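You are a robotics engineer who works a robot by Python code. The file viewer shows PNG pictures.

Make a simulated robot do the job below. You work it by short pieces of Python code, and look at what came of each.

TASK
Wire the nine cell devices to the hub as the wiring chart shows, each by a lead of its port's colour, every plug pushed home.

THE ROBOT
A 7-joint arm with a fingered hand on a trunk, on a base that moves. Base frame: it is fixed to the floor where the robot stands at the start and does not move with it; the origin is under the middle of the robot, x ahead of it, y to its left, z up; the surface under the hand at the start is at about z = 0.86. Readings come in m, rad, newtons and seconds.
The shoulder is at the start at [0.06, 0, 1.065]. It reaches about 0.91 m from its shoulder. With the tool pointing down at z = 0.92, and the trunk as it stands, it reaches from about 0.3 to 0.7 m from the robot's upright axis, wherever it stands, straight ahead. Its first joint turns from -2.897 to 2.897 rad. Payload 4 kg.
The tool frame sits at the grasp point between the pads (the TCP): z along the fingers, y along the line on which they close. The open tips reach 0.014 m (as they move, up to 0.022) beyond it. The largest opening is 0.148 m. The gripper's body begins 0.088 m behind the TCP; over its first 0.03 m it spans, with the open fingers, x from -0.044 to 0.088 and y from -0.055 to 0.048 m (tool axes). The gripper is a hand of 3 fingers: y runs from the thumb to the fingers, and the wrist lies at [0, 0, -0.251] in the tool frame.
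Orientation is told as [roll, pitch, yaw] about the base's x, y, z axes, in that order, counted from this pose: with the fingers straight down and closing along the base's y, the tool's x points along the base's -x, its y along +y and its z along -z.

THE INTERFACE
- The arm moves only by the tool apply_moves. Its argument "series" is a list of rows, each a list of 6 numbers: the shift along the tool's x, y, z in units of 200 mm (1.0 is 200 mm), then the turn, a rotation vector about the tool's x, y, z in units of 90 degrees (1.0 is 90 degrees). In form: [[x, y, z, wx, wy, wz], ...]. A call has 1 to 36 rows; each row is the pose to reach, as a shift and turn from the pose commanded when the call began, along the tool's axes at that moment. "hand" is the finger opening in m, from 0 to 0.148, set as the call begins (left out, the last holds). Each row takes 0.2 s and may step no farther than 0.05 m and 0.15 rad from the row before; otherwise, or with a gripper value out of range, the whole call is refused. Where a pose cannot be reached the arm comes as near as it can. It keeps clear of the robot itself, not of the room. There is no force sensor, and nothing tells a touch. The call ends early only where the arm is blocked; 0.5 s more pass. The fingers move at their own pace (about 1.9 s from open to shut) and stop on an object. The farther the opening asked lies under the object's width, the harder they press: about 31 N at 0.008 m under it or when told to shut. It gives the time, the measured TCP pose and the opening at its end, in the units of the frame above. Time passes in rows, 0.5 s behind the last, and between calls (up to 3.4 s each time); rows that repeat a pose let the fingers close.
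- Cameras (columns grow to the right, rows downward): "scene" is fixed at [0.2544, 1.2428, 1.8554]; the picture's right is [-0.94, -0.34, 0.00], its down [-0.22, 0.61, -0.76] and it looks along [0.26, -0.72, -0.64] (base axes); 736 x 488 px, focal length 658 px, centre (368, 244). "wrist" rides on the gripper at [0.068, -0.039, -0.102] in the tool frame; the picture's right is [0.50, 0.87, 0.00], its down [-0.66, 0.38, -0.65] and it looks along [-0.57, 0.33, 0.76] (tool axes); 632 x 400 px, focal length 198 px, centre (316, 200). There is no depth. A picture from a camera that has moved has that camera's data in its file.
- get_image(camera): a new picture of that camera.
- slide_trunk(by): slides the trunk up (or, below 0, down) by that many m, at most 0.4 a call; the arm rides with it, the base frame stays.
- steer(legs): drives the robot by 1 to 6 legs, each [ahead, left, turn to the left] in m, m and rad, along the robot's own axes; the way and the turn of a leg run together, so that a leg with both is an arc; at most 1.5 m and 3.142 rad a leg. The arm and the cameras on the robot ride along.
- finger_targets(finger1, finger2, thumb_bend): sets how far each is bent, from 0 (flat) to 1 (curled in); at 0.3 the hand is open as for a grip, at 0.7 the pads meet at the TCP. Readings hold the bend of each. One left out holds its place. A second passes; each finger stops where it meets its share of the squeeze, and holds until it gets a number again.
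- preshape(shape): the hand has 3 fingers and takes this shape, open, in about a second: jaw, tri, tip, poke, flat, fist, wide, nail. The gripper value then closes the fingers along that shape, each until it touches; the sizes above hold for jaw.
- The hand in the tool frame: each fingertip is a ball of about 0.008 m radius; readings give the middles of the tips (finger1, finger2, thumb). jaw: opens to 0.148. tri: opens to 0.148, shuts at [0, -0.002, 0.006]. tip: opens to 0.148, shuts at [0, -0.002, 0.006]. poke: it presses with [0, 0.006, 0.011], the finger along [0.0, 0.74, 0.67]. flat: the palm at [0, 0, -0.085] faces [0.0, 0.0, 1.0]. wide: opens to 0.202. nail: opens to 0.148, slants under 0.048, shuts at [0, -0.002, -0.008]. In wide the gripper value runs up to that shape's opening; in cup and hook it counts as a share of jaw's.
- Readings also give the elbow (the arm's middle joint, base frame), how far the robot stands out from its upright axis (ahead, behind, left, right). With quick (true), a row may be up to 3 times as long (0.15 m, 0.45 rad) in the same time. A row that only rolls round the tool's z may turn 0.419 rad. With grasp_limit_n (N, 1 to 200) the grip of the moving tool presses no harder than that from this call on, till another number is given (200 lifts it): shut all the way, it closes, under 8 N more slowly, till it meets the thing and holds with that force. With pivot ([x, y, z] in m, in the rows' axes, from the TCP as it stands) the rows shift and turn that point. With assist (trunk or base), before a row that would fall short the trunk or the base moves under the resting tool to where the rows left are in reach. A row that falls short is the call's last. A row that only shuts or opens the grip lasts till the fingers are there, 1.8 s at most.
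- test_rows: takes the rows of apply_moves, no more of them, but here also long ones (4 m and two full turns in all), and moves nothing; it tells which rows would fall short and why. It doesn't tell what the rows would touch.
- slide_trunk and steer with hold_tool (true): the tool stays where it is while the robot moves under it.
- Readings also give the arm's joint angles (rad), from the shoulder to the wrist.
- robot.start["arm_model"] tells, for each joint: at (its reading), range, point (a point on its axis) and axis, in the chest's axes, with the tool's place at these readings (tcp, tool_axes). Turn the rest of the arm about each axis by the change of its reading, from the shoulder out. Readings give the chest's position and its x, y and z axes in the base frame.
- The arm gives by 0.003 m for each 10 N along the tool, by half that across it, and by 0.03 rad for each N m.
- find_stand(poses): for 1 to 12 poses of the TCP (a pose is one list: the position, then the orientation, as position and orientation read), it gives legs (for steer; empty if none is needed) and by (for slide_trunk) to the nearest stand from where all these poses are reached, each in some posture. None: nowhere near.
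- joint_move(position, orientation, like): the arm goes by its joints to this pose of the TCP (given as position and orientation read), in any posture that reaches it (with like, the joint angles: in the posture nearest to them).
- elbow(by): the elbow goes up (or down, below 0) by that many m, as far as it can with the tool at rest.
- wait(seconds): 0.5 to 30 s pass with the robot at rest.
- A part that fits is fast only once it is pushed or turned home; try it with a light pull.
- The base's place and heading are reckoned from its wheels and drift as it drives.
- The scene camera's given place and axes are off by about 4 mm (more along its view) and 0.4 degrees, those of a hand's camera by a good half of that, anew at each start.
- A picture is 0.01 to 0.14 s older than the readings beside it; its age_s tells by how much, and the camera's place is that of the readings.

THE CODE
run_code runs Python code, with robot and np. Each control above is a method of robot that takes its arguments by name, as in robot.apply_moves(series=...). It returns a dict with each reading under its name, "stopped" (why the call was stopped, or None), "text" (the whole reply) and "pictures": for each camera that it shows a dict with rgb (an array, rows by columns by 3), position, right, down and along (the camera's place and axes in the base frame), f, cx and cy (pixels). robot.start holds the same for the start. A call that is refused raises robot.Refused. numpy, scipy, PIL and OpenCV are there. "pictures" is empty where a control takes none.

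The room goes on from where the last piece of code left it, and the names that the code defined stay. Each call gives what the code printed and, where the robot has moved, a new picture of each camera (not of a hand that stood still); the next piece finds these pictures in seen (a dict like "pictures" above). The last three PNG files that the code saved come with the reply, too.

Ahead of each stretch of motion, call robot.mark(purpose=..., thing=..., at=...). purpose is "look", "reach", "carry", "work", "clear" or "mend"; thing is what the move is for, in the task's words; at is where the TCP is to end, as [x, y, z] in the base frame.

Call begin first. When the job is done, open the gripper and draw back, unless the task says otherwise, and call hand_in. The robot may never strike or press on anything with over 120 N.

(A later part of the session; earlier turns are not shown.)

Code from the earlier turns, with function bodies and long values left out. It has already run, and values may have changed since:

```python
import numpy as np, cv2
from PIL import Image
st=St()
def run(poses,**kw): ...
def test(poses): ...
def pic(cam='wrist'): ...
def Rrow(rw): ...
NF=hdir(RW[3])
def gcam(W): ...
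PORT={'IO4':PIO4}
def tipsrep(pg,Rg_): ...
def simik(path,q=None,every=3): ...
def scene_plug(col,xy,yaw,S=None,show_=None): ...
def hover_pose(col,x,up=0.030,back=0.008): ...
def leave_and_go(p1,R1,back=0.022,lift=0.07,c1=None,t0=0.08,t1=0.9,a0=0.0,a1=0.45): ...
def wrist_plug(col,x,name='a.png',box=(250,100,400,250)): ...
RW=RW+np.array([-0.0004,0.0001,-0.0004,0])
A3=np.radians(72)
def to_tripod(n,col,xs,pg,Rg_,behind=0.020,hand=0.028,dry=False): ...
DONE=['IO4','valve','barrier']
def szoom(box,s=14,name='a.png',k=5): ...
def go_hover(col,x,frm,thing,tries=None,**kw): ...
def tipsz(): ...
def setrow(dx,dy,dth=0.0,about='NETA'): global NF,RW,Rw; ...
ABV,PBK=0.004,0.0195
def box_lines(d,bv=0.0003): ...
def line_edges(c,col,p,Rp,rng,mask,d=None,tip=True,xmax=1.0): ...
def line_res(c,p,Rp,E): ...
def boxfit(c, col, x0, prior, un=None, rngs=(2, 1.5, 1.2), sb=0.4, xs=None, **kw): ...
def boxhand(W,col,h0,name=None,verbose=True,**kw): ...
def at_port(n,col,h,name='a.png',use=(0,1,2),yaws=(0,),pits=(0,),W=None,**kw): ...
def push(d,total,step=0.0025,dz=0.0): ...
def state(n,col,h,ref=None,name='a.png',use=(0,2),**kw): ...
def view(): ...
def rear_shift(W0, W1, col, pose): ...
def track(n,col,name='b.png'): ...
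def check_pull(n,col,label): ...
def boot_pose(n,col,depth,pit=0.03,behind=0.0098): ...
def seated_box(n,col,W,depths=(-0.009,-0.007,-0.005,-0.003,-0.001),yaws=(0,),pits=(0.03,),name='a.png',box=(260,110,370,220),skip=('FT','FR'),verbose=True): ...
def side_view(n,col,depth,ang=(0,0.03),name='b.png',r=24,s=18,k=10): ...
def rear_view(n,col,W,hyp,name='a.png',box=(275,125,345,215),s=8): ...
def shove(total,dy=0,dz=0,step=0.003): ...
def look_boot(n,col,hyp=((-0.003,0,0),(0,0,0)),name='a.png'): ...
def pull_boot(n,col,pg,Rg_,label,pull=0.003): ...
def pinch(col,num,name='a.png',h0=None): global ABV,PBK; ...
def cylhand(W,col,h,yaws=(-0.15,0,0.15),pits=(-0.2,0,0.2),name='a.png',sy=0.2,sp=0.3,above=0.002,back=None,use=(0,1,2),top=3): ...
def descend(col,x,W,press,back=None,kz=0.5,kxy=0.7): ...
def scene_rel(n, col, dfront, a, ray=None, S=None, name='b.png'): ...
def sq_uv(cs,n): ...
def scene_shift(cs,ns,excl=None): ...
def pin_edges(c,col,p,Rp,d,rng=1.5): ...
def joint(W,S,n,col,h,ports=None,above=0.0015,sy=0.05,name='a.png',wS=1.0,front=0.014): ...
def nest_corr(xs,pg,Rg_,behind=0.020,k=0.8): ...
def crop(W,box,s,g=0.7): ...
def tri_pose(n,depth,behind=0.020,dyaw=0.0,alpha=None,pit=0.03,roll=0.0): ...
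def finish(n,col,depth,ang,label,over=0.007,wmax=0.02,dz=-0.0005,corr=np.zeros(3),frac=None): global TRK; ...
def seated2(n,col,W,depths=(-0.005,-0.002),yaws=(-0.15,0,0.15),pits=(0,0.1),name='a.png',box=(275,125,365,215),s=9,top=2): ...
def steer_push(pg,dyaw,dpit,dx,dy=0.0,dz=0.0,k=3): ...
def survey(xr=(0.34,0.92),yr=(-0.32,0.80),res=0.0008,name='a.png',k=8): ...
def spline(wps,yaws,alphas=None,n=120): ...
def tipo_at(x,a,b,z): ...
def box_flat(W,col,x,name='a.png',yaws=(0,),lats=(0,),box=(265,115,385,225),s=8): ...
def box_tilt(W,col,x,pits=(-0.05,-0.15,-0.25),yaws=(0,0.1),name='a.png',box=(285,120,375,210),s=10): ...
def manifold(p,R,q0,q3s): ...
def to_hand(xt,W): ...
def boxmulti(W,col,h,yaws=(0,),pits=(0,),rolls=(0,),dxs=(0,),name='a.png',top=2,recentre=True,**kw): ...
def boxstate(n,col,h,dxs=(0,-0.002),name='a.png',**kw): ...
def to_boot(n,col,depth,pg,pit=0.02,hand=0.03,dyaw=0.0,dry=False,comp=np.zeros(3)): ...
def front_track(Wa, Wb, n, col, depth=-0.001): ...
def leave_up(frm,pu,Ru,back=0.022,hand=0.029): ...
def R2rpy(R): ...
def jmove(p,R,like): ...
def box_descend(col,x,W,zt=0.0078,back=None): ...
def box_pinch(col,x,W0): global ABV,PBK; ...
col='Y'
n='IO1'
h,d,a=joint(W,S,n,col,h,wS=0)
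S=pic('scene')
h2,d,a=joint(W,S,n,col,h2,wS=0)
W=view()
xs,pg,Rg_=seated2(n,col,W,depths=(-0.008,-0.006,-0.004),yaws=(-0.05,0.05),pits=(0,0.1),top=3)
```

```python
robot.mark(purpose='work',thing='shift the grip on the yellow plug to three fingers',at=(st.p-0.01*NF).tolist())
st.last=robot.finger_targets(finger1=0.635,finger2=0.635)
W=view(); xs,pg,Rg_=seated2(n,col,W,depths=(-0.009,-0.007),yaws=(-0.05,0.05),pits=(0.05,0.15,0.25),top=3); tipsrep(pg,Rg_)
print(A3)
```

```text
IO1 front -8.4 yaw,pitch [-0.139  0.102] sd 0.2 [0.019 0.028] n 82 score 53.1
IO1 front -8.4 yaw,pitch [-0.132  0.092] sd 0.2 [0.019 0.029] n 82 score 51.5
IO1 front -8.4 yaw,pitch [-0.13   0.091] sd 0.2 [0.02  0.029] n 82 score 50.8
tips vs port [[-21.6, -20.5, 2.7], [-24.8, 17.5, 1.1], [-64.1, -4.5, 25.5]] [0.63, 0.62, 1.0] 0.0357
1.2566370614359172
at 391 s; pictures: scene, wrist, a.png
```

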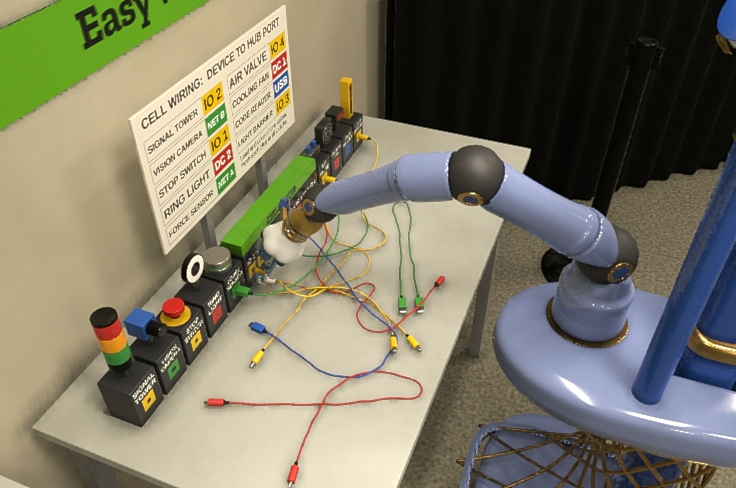

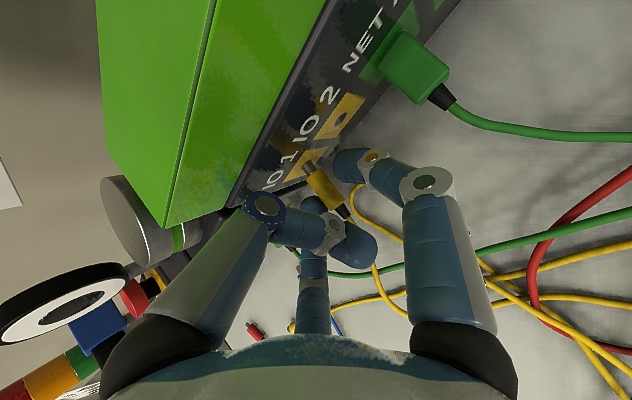

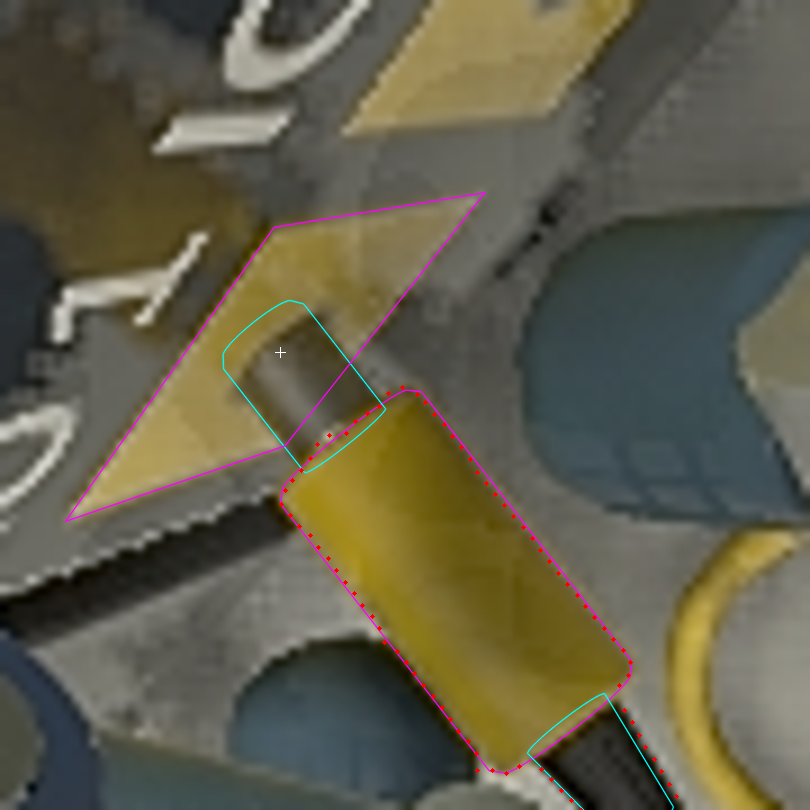

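```python
r=to_tripod(n,col,xs,pg,Rg_)
if r is not None:
    W=view(); xs,pg,Rg_=seated2(n,col,W,depths=(-0.009,-0.007),yaws=(-0.15,0),pits=(0.05,0.15),top=3); tipsrep(pg,Rg_); corr=nest_corr(xs,pg,Rg_)
```

```text
every row is in reach
fingertips at the last pose, as now bent (base frame): [[0.825, 0.33, 0.888], [0.827, 0.368, 0.888], [0.779, 0.351, 0.884]]
t 393.3 rows 10 err mm [-0.6  1.4 -3.4] rad [ 0.003 -0.001  0.003] q [0.003, 0.885, 0.337, 1.895, 0.374, -0.96, 2.744] 
IO1 front -9.9 yaw,pitch [-0.195  0.04 ] sd 0.7 [0.037 0.03 ] n 74 score 55.9
IO1 front -10.0 yaw,pitch [-0.192  0.037] sd 0.7 [0.037 0.029] n 77 score 55.0
IO1 front -10.7 yaw,pitch [-0.101  0.064] sd 1.9 [0.08  0.074] n 31 score 16.5
tips vs port [[-31.3, -15.0, -14.7], [-32.3, 21.5, -13.9], [-20.9, 3.5, 16.6]] [0.62, 0.63, 0.62] 0.0288
nest off mm [ 1.1 -2.4 -3.1]
at 393 s; pictures: scene, wrist, a.png
```

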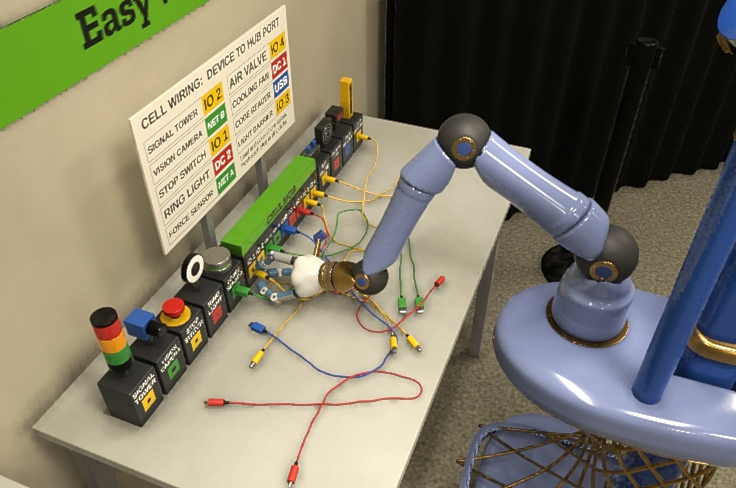

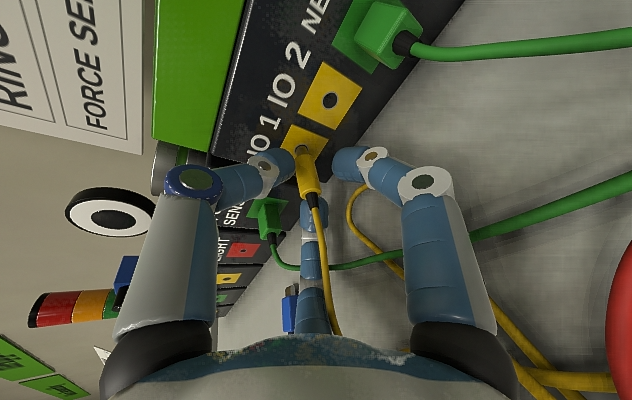

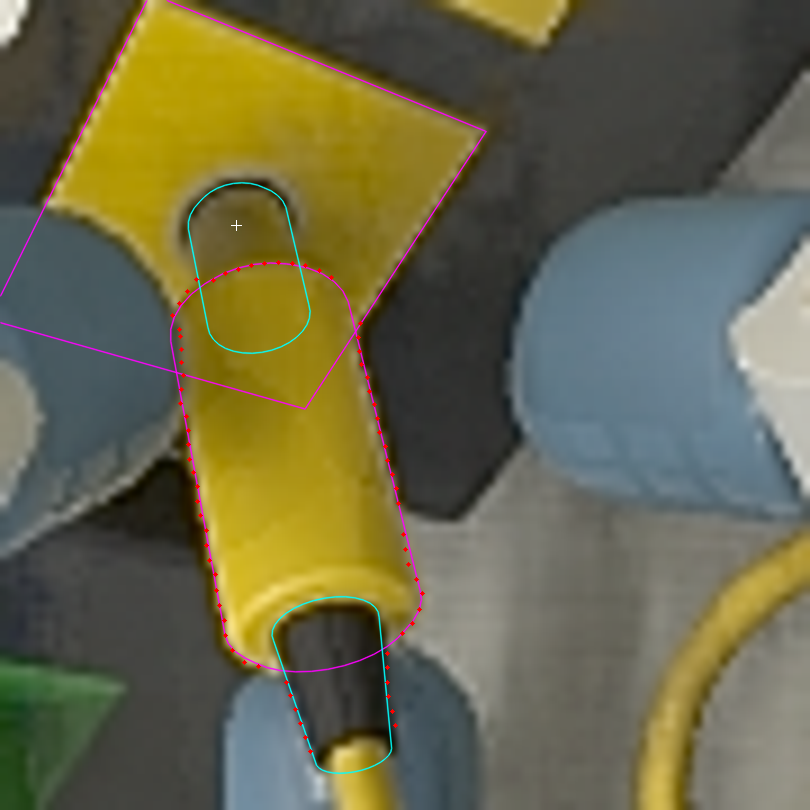

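```python
robot.mark(purpose='work',thing='push the plug home in hub port IO 1',at=(st.p+NF*0.010).tolist())
run([(st.p+Rrow(RW)@np.array([-0.0005,0.0003,0.0028]),st.R)]*4,hand=0.0)
W0=view(); xs,pg,Rg_=seated2(n,col,W0,depths=(-0.009,-0.007),yaws=(-0.15,-0.05),pits=(0.0,0.1),top=3); tipsrep(pg,Rg_); corr=nest_corr(xs,pg,Rg_)
```

```text
t 394.6 rows 4 err mm [ 0.5  0.5 -1.2] rad [0.001 0.001 0.003] q [0.005, 0.876, 0.339, 1.899, 0.377, -0.955, 2.742] 
IO1 front -10.3 yaw,pitch [-0.229 -0.003] sd 1.1 [0.059 0.044] n 43 score 31.0
IO1 front -7.8 yaw,pitch [-0.212 -0.009] sd 1.6 [0.085 0.061] n 30 score 13.9
IO1 front -27.5 yaw,pitch [ 0.278 -0.219] sd 4.8 [0.04  0.038] n 18 score 10.6
tips vs port [[-29.9, -5.1, -5.9], [-31.7, 18.0, -8.7], [-24.0, 3.3, 11.9]] [0.69, 0.65, 0.67] 0.0119
nest off mm [ 1.1 -3.9 -1.1]
at 395 s; pictures: scene, wrist, a.png
```

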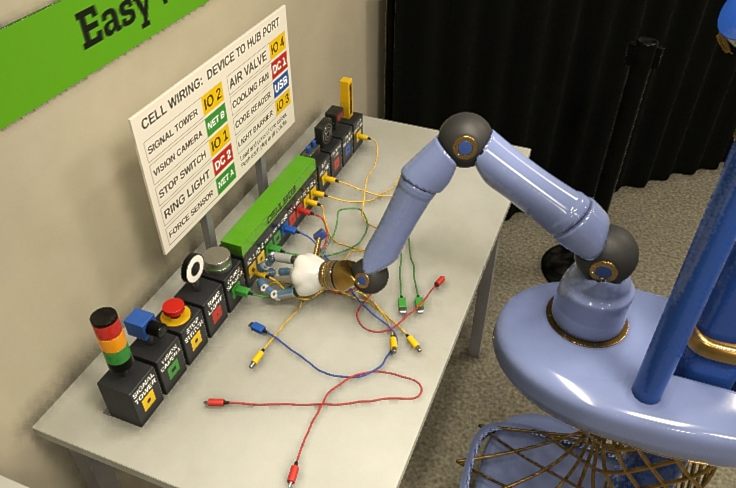

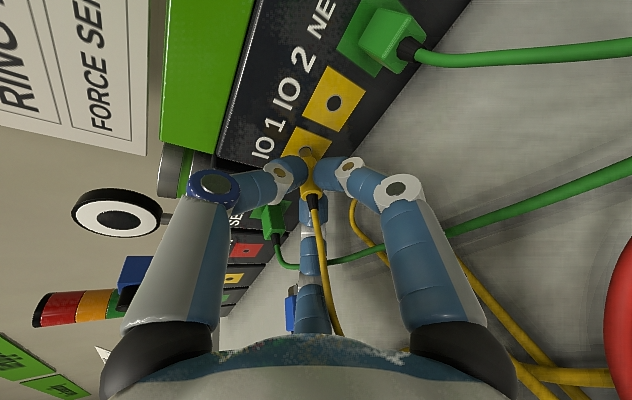

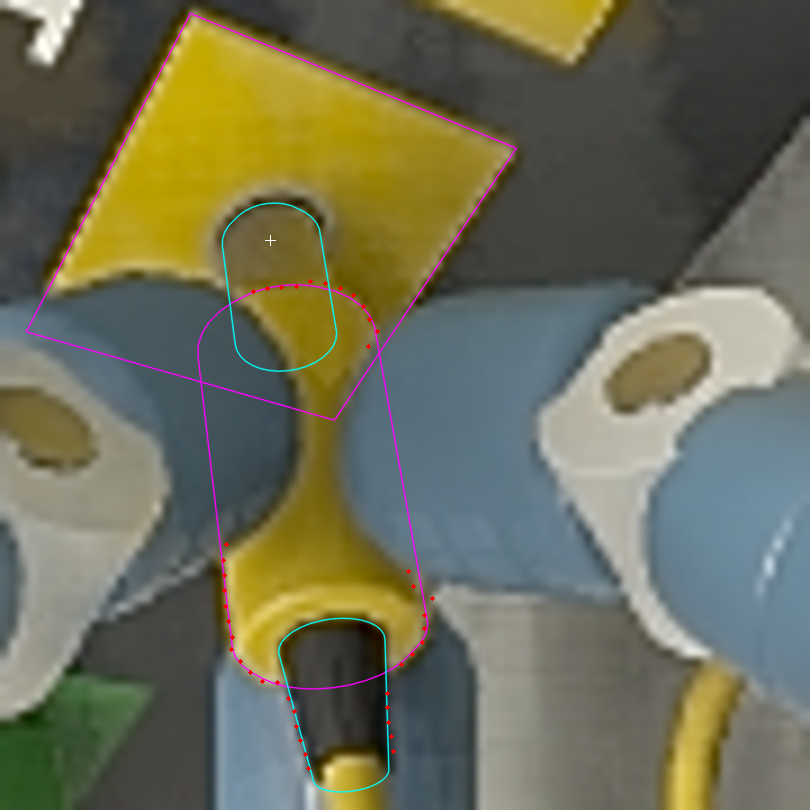

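```python
steer_push(pg,0.13,0.0,0.003,dy=-0.003,dz=0.0005,k=4)
W1=view(); xs,pg,Rg_=seated2(n,col,W1,depths=(-0.009,-0.007,-0.005),yaws=(-0.1,0.0),pits=(0.0,0.1),top=3); tipsrep(pg,Rg_); corr=nest_corr(xs,pg,Rg_)
print('lag',((-Rg_.T@pg-Rrow(RW).T@(st.p-PORT[n]))*1e3).round(1))
```

```text
t 395.9 rows 4 err mm [-0.5  0.4  0.9] rad [-0.001  0.004 -0.002] q [0.194, 0.897, 0.466, 1.92, 0.157, -0.901, 2.705] 
IO1 front -9.0 yaw,pitch [-0.048 -0.041] sd 1.2 [0.054 0.042] n 32 score 25.8
IO1 front -9.1 yaw,pitch [-0.044 -0.044] sd 1.2 [0.053 0.042] n 33 score 25.6
IO1 front -9.1 yaw,pitch [-0.037 -0.047] sd 1.3 [0.059 0.046] n 34 score 25.2
tips vs port [[-28.2, -10.5, -1.8], [-31.8, 9.9, -6.5], [-25.2, -3.2, 11.3]] [0.71, 0.67, 0.67] 0.0123
nest off mm [ 2.7 -4.6 -0.2]
lag [0.1 0.8 0.8]
at 396 s; pictures: scene, wrist, a.png
```

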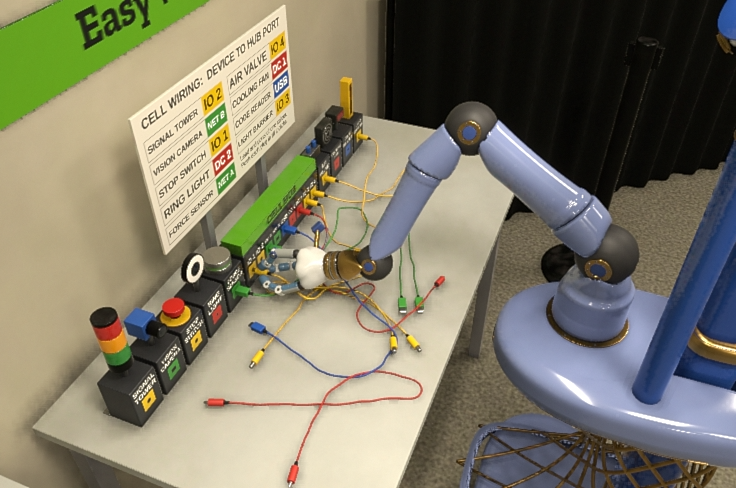

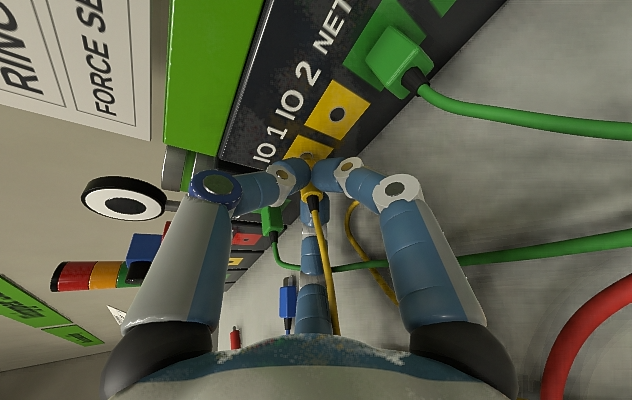

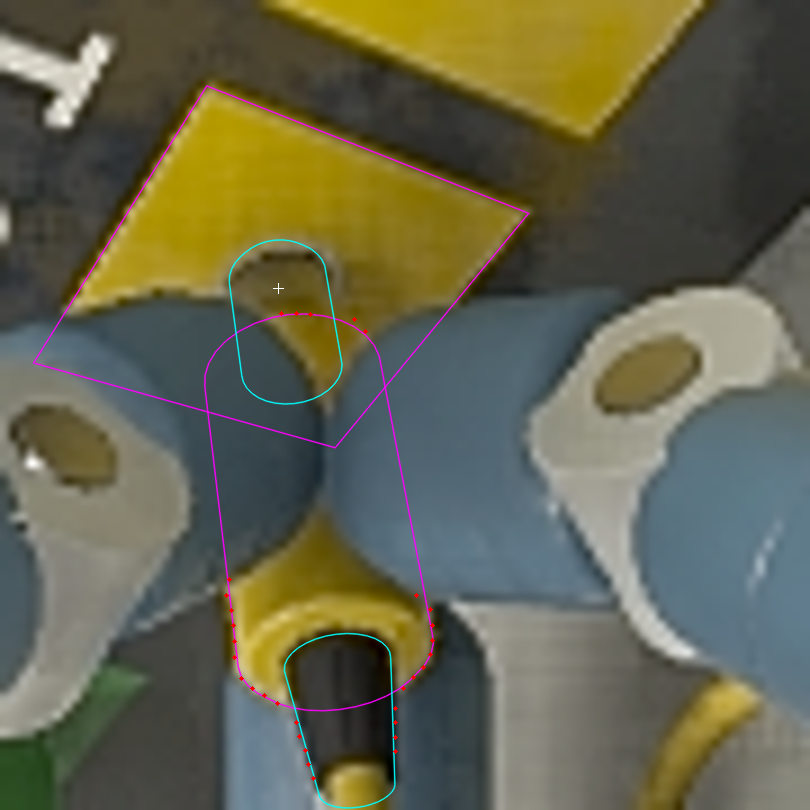

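```python
shove(0.009,0.001,-0.0005)
W2=view(); xs,pg,Rg_=seated2(n,col,W2,depths=(-0.007,-0.004,-0.001),yaws=(-0.1,0.0),pits=(0.0,0.1),top=3); tipsrep(pg,Rg_); corr=nest_corr(xs,pg,Rg_)
print('lag',((-Rg_.T@pg-Rrow(RW).T@(st.p-PORT[n]))*1e3).round(1))
```

```text
t 396.7 rows 3 err mm [-5.  -0.7  0.9] rad [-0.001  0.005 -0.001] q [0.239, 0.923, 0.527, 1.899, 0.164, -0.892, 2.644] 
IO1 front -5.1 yaw,pitch [-0.056 -0.037] sd 0.9 [0.05 0.04] n 33 score 24.8
IO1 front -5.2 yaw,pitch [-0.05 -0.04] sd 1.0 [0.054 0.042] n 31 score 23.7
IO1 front -4.3 yaw,pitch [ 0.121 -0.15 ] sd 1.2 [0.049 0.037] n 20 score 13.2
tips vs port [[-23.9, -10.2, -1.8], [-27.2, 10.3, -7.1], [-21.4, -2.2, 11.1]] [0.71, 0.67, 0.67] 0.0123
nest off mm [ 3.2 -4.3  0. ]
lag [-4.6  0.1  1.3]
at 397 s; pictures: scene, wrist, a.png
```

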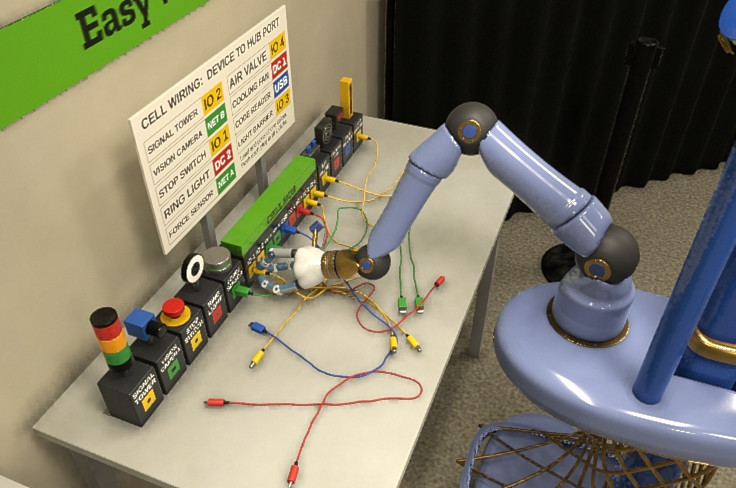

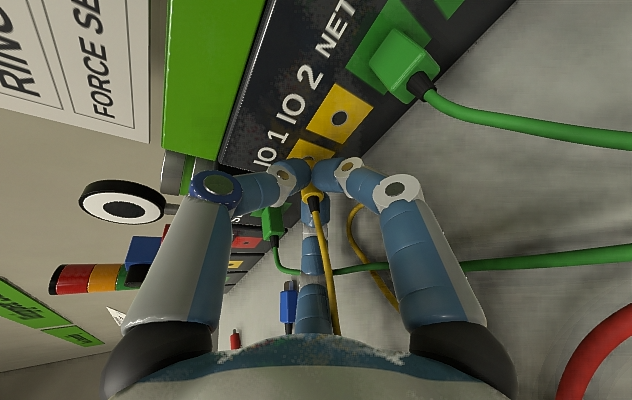

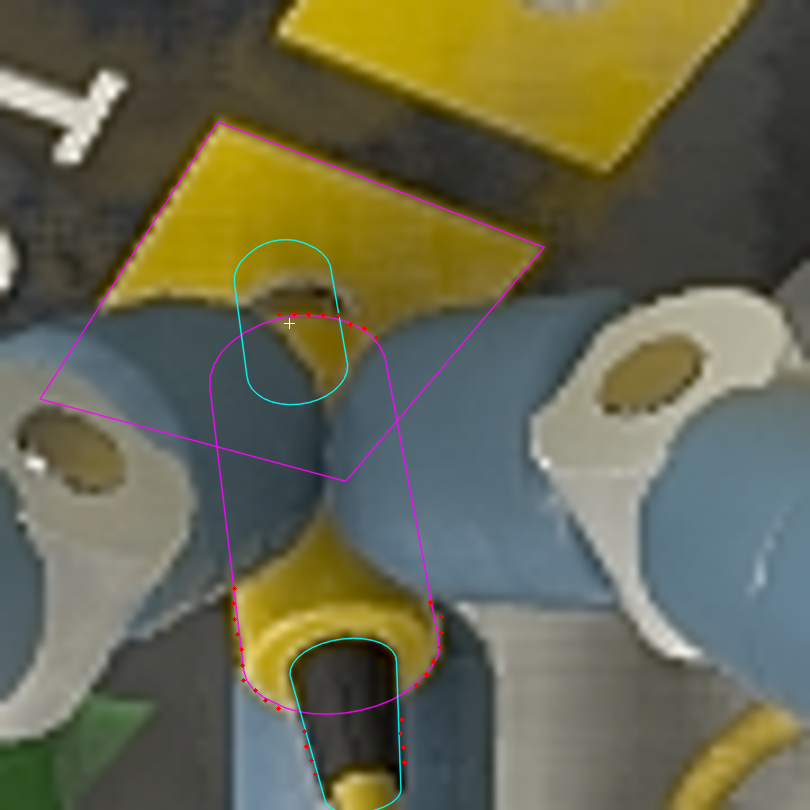

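```python
shove(0.0075,0.0,-0.001)
W3=view(); xs,pg,Rg_=seated2(n,col,W3,depths=(-0.005,-0.003,-0.001),yaws=(-0.1,0.0),pits=(-0.05,0.05),top=3); tipsrep(pg,Rg_); corr=nest_corr(xs,pg,Rg_)
print('lag',((-Rg_.T@pg-Rrow(RW).T@(st.p-PORT[n]))*1e3).round(1))
```

```text
t 397.4 rows 3 err mm [-7.3 -0.2 -0.3] rad [-0.001  0.004 -0.001] q [0.236, 0.937, 0.525, 1.873, 0.162, -0.881, 2.639] 
IO1 front -0.4 yaw,pitch [-0.025 -0.022] sd 0.7 [0.044 0.037] n 32 score 27.3
IO1 front -0.2 yaw,pitch [-0.04  -0.011] sd 0.7 [0.046 0.039] n 33 score 27.1
IO1 front -0.2 yaw,pitch [-0.035 -0.014] sd 0.7 [0.05  0.042] n 32 score 26.5
tips vs port [[-17.9, -10.4, -2.5], [-21.7, 8.1, -9.1], [-15.4, -2.5, 10.4]] [0.71, 0.67, 0.67] 0.0125
nest off mm [ 4.4 -3.7 -0.3]
lag [-6.1 -0.2  1.6]
at 397 s; pictures: scene, wrist, a.png
```

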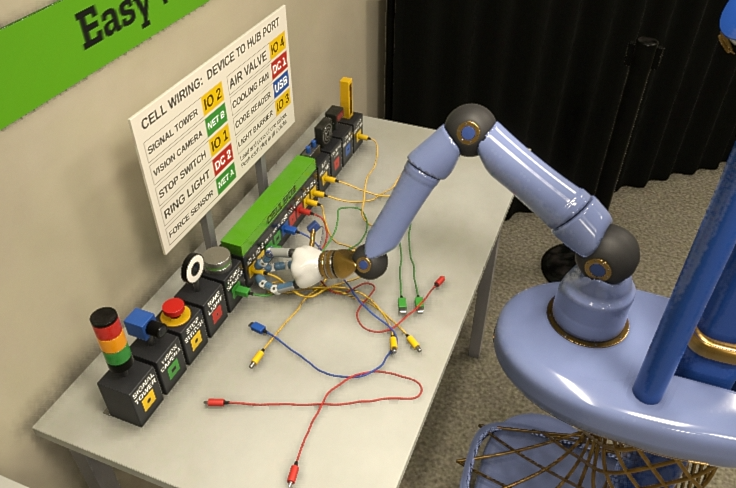

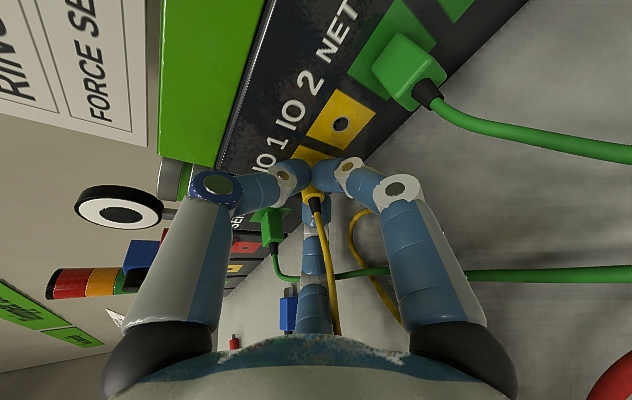

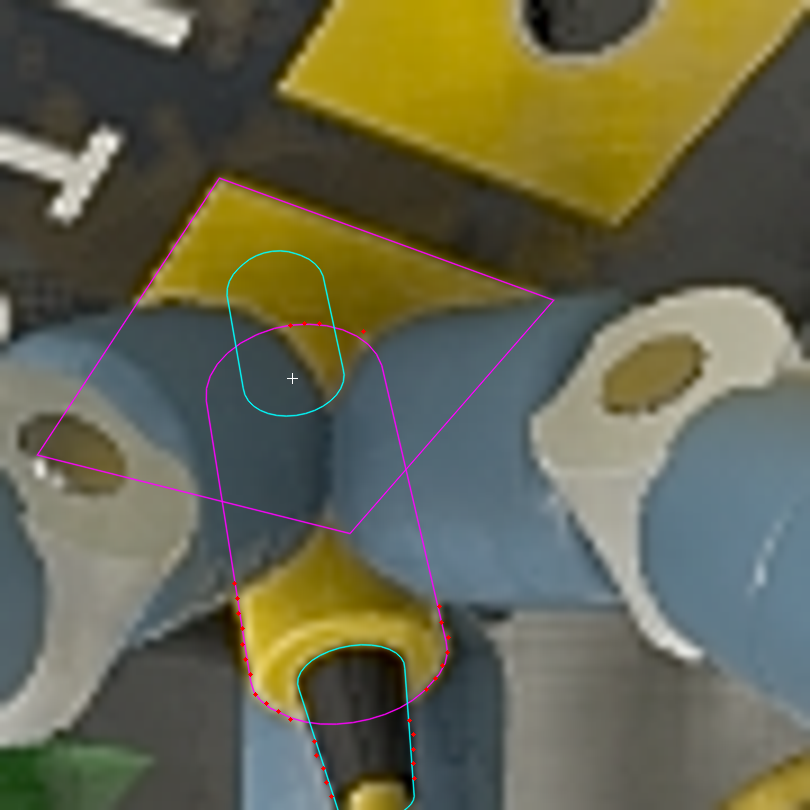

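```python
def pull_cyl(n,col,Wp,pg,Rg_,label,pull=0.004):
    robot.mark(purpose='work',thing='light pull on the plug in %s'%label,at=(st.p-NF*0.009).tolist())
    lagv=-Rg_.T@pg-Rrow(RW).T@(st.p-PORT[n]); v_=np.array([lagv[0]-pull,0.5*lagv[1],0.5*lagv[2]]); h0=-Rg_.T@pg
    run([(st.p+Rrow(RW)@(v_*t),st.R) for t in(0.55,1)])
    W=view(); xs,pg2,Rg2=seated2(n,col,W,depths=(-0.003,-0.001,0.0),yaws=(-0.05,0.05),pits=(-0.03,0.05),top=3); tipsrep(pg2,Rg2)
    print('hand moved',((-Rg2.T@pg2-h0)*1e3).round(1),'lag',((-Rg2.T@pg2-Rrow(RW).T@(st.p-PORT[n]))*1e3).round(1),'plug vs hand',rear_shift(Wp,W,col,(pg,Rg_)))
    return W,xs,pg2,Rg2
W4,xs,pg,Rg_=pull_cyl(n,col,W3,pg,Rg_,'hub port IO 1')
```

```text
t 398.1 rows 2 err mm [ 2.  -1.9 -0.1] rad [-0.001 -0.001 -0.005] q [0.237, 0.934, 0.529, 1.885, 0.162, -0.895, 2.641] 
IO1 front 0.1 yaw,pitch [-0.043 -0.003] sd 0.8 [0.052 0.044] n 34 score 26.8
IO1 front 0.2 yaw,pitch [-0.051  0.006] sd 0.7 [0.046 0.039] n 33 score 26.7
IO1 front 0.2 yaw,pitch [-0.048  0.003] sd 0.7 [0.046 0.039] n 33 score 26.6
tips vs port [[-18.7, -10.6, -2.8], [-20.7, 8.4, -8.1], [-16.2, -2.7, 10.2]] [0.71, 0.67, 0.67] 0.0124
hand moved [-0.8 -0.2 -0.3] lag [ 3.2 -0.2  0.5] plug vs hand (np.float64(0.0009815042639628236), np.float64(0.19282163029555643), np.float64(0.9963819264440978))
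at 398 s; pictures: scene, wrist, a.png
```

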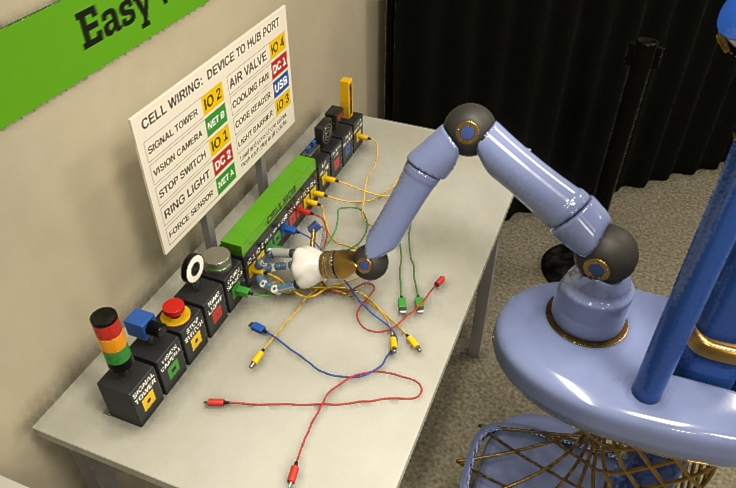

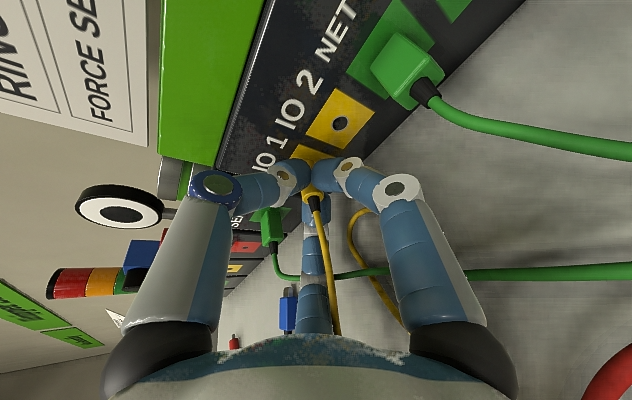

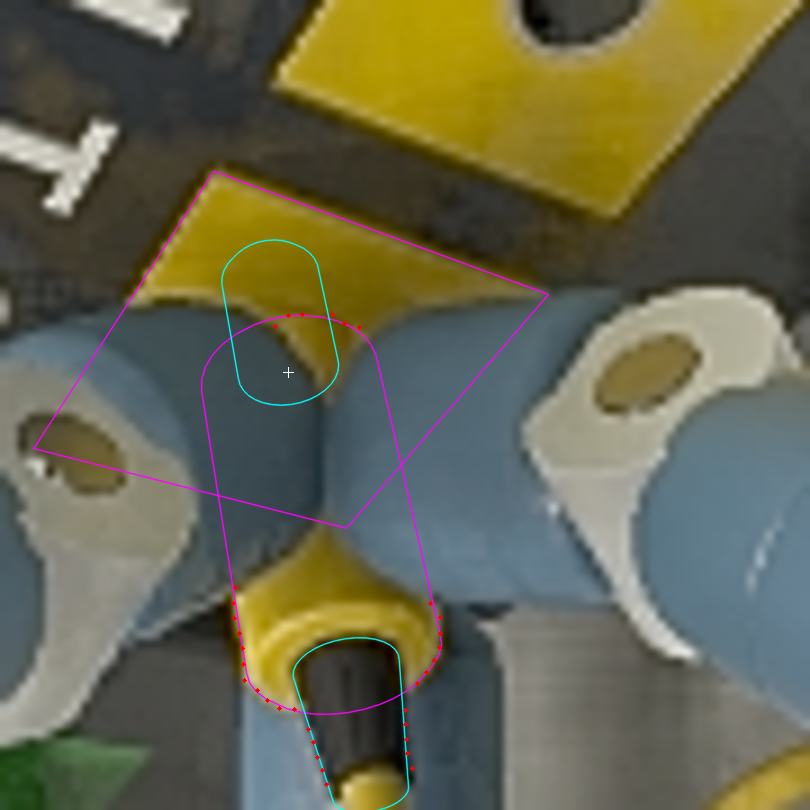

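```python
DONE.append('IO1')
S=pic('scene'); S['rgb']=np.mean([pic('scene')['rgb'] for _ in range(5)],0).round().astype(np.uint8)
col='R'; n='DC1'
x=scene_plug('R',(0.567,0.752),1.65,S=S,show_='b.png')+[.001,.002,0]
p1,R1=hover_pose(col,x); path=leave_and_go(p1,R1); r=test(path); q=simik(path)
```

```text
scene plug [0.5662 0.7534 1.7407] 0.097
every row is in reach
fingertips at the last pose, as now bent (base frame): [[0.579, 0.729, 0.905], [0.561, 0.722, 0.901], [0.57, 0.738, 0.914]]
0 [ 0.24  0.93  0.53  1.89  0.16 -0.9   2.64] 0.0
3 [ 0.24  0.8   0.55  2.02  0.26 -0.84  2.63] 0.0
6 [ 0.26  0.59  0.59  2.01  0.27 -0.28  2.55] 0.0
9 [0.17 0.55 0.59 1.88 0.19 0.14 2.46] 0.0
12 [0.17 0.66 0.77 1.78 0.1  0.33 2.26] 0.0
15 [0.02 0.85 0.84 1.56 0.   0.54 2.08] 0.0
18 [-0.15  1.    0.83  1.38 -0.06  0.63  2.01] 0.0
at 398 s; pictures: scene, wrist, b.png
```

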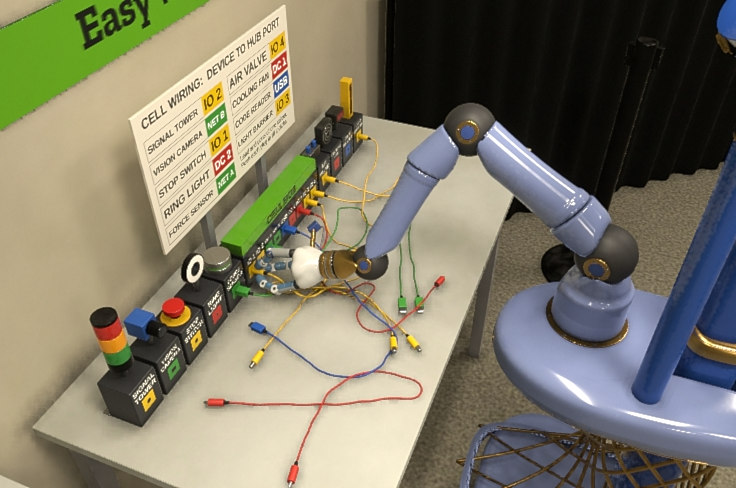

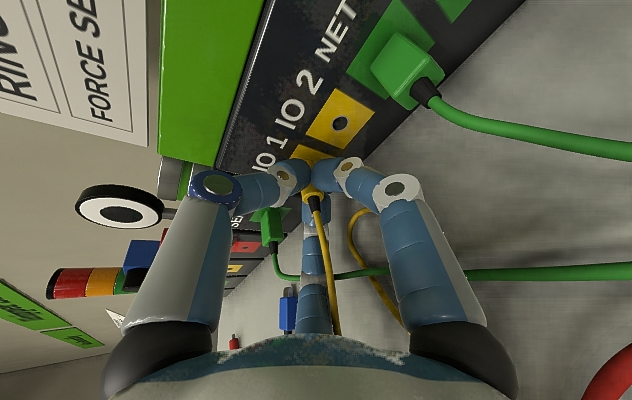

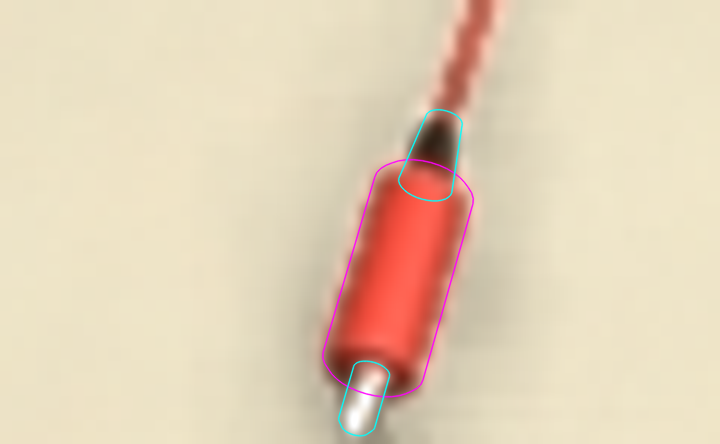

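```python
ok=go_hover(col,x,'hub IO 1','red plug for hub port DC 1')
if ok:
    x,W=wrist_plug(col,x); S=survey(name='b.png')
```

```text
t 399.7 rows 3 err mm [ 0.9 -0.2 -0.5] rad [-0.001  0.003 -0.002] q [0.251, 0.897, 0.543, 1.979, 0.168, -0.948, 2.649] 
t 403.4 rows 16 err mm [2.3 1.  0.2] rad [-0.003 -0.003  0.001] q [-0.159, 0.998, 0.82, 1.372, -0.054, 0.639, 2.007] 
vs cmd: cam [2.2 0.1 0.8] [-0.0022 -0.003  -0.0025] read [2.4 1.3 0.7] [-0.0022 -0.0055 -0.0013] fk [1.7 0.3 2.1] [-0.0027 -0.0036 -0.0016]
wrist plug [0.5655 0.7557 1.7615] 0.109 edges [0.5658 0.7556 1.7404] 63 0.3
at 405 s; pictures: scene, wrist, a.png, b.png
```

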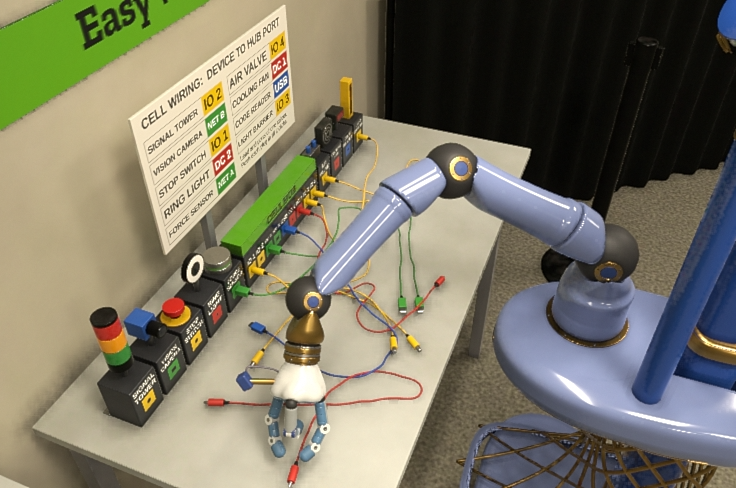

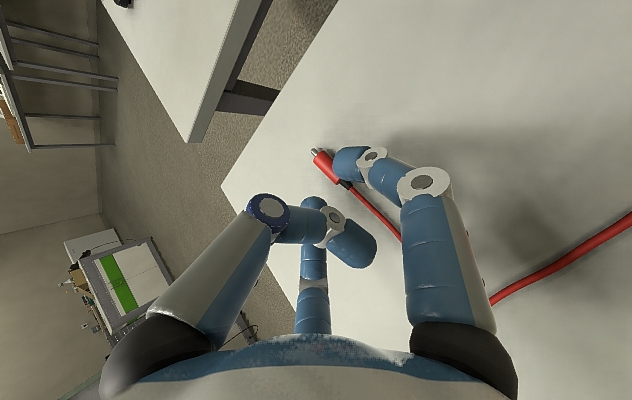

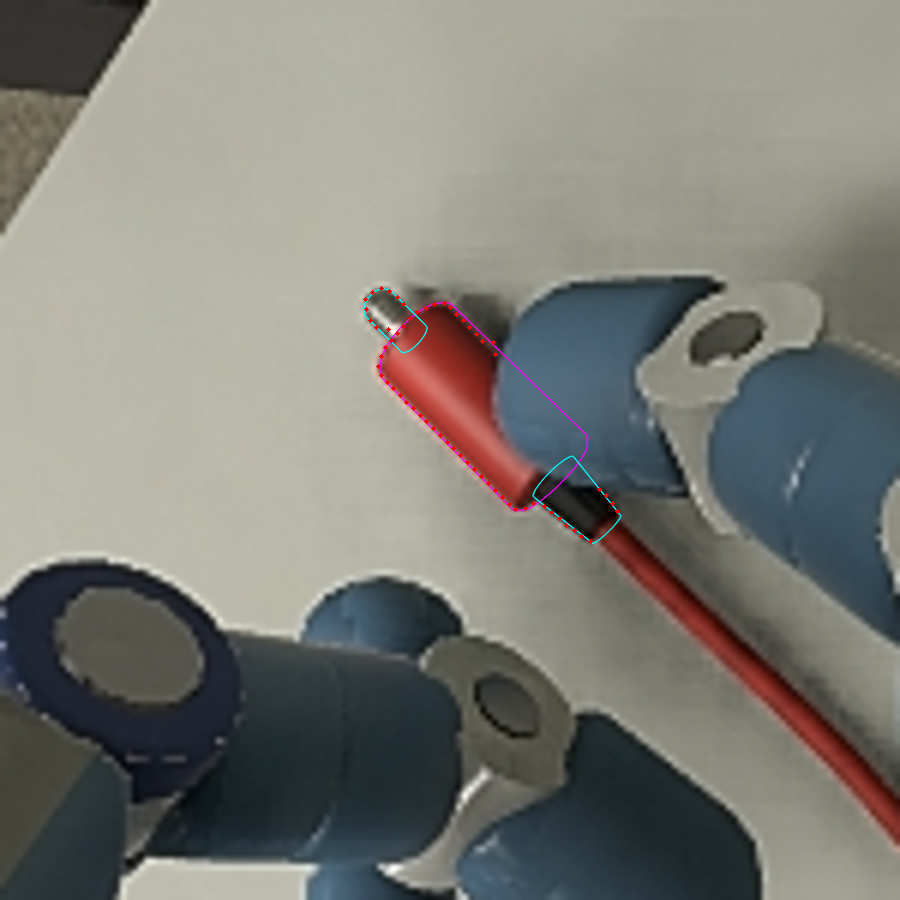

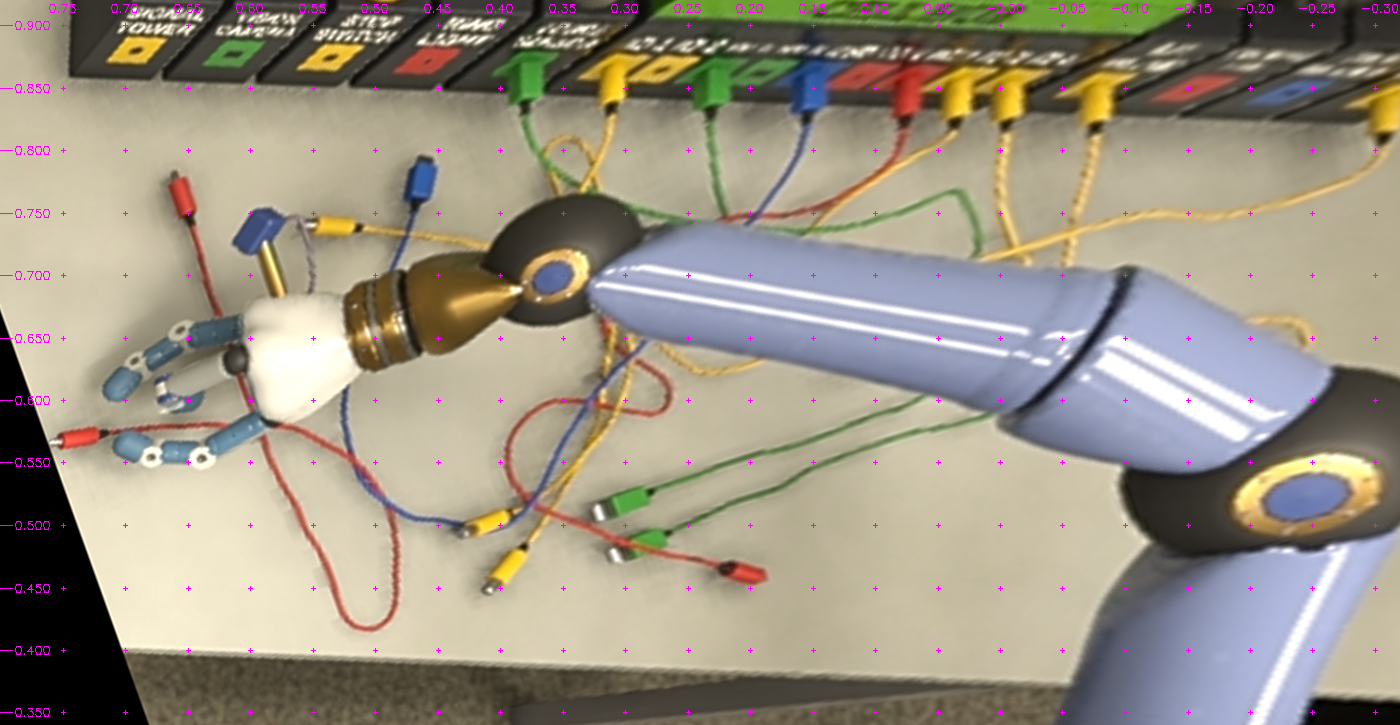

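```python
szoom((325,265,435,365),11,'b.png',k=10)
hz=descend(col,x,W,0.004)
if 0.0175<hz<0.0205:
    h=pinch(col,0.9); print(h.round(4),ABV,PBK)
```

```text
t 406.2 rows 5 err mm [ 2.4 -1.8  2.6] rad [-0.001 -0.003 -0.003] q [-0.183, 1.054, 0.799, 1.372, -0.059, 0.585, 1.979] 
tips [[-4.1, -19.3, -9.7], [-3.4, 19.0, -9.3]] above table [7.9 8.2] [0.63, 0.63, 1.0]
cmd z 15.1 hand z 18.3 side -0.3
tips [[-1.8, -12.6, -7.9], [-1.6, 13.4, -7.4]] above table [8.1 8.5] [0.67, 0.67, 1.0]
vs cmd: cam [ 1.9 -0.4  0.2] [-0.0017 -0.0047 -0.0048] read [0.9 0.2 0.9] [-0.0034 -0.0047 -0.0056] fk [ 1.1 -0.2  2.3] [-0.0017 -0.0028 -0.0034]
in hand mm [ 21.69   0.24 -10.78] ypr [-0.008 -0.031 -0.   ] sd [0.36 0.44 0.73] [0.014 0.025 0.001] n 72 rms 0.28
pinch behind front 23.4 tips above axis 2.4
[ 0.0217  0.0002 -0.0108 -0.0077 -0.0314 -0.    ] 0.0023844300069391583 0.02346655397638302
at 407 s; pictures: scene, wrist, b.png, a.png
```

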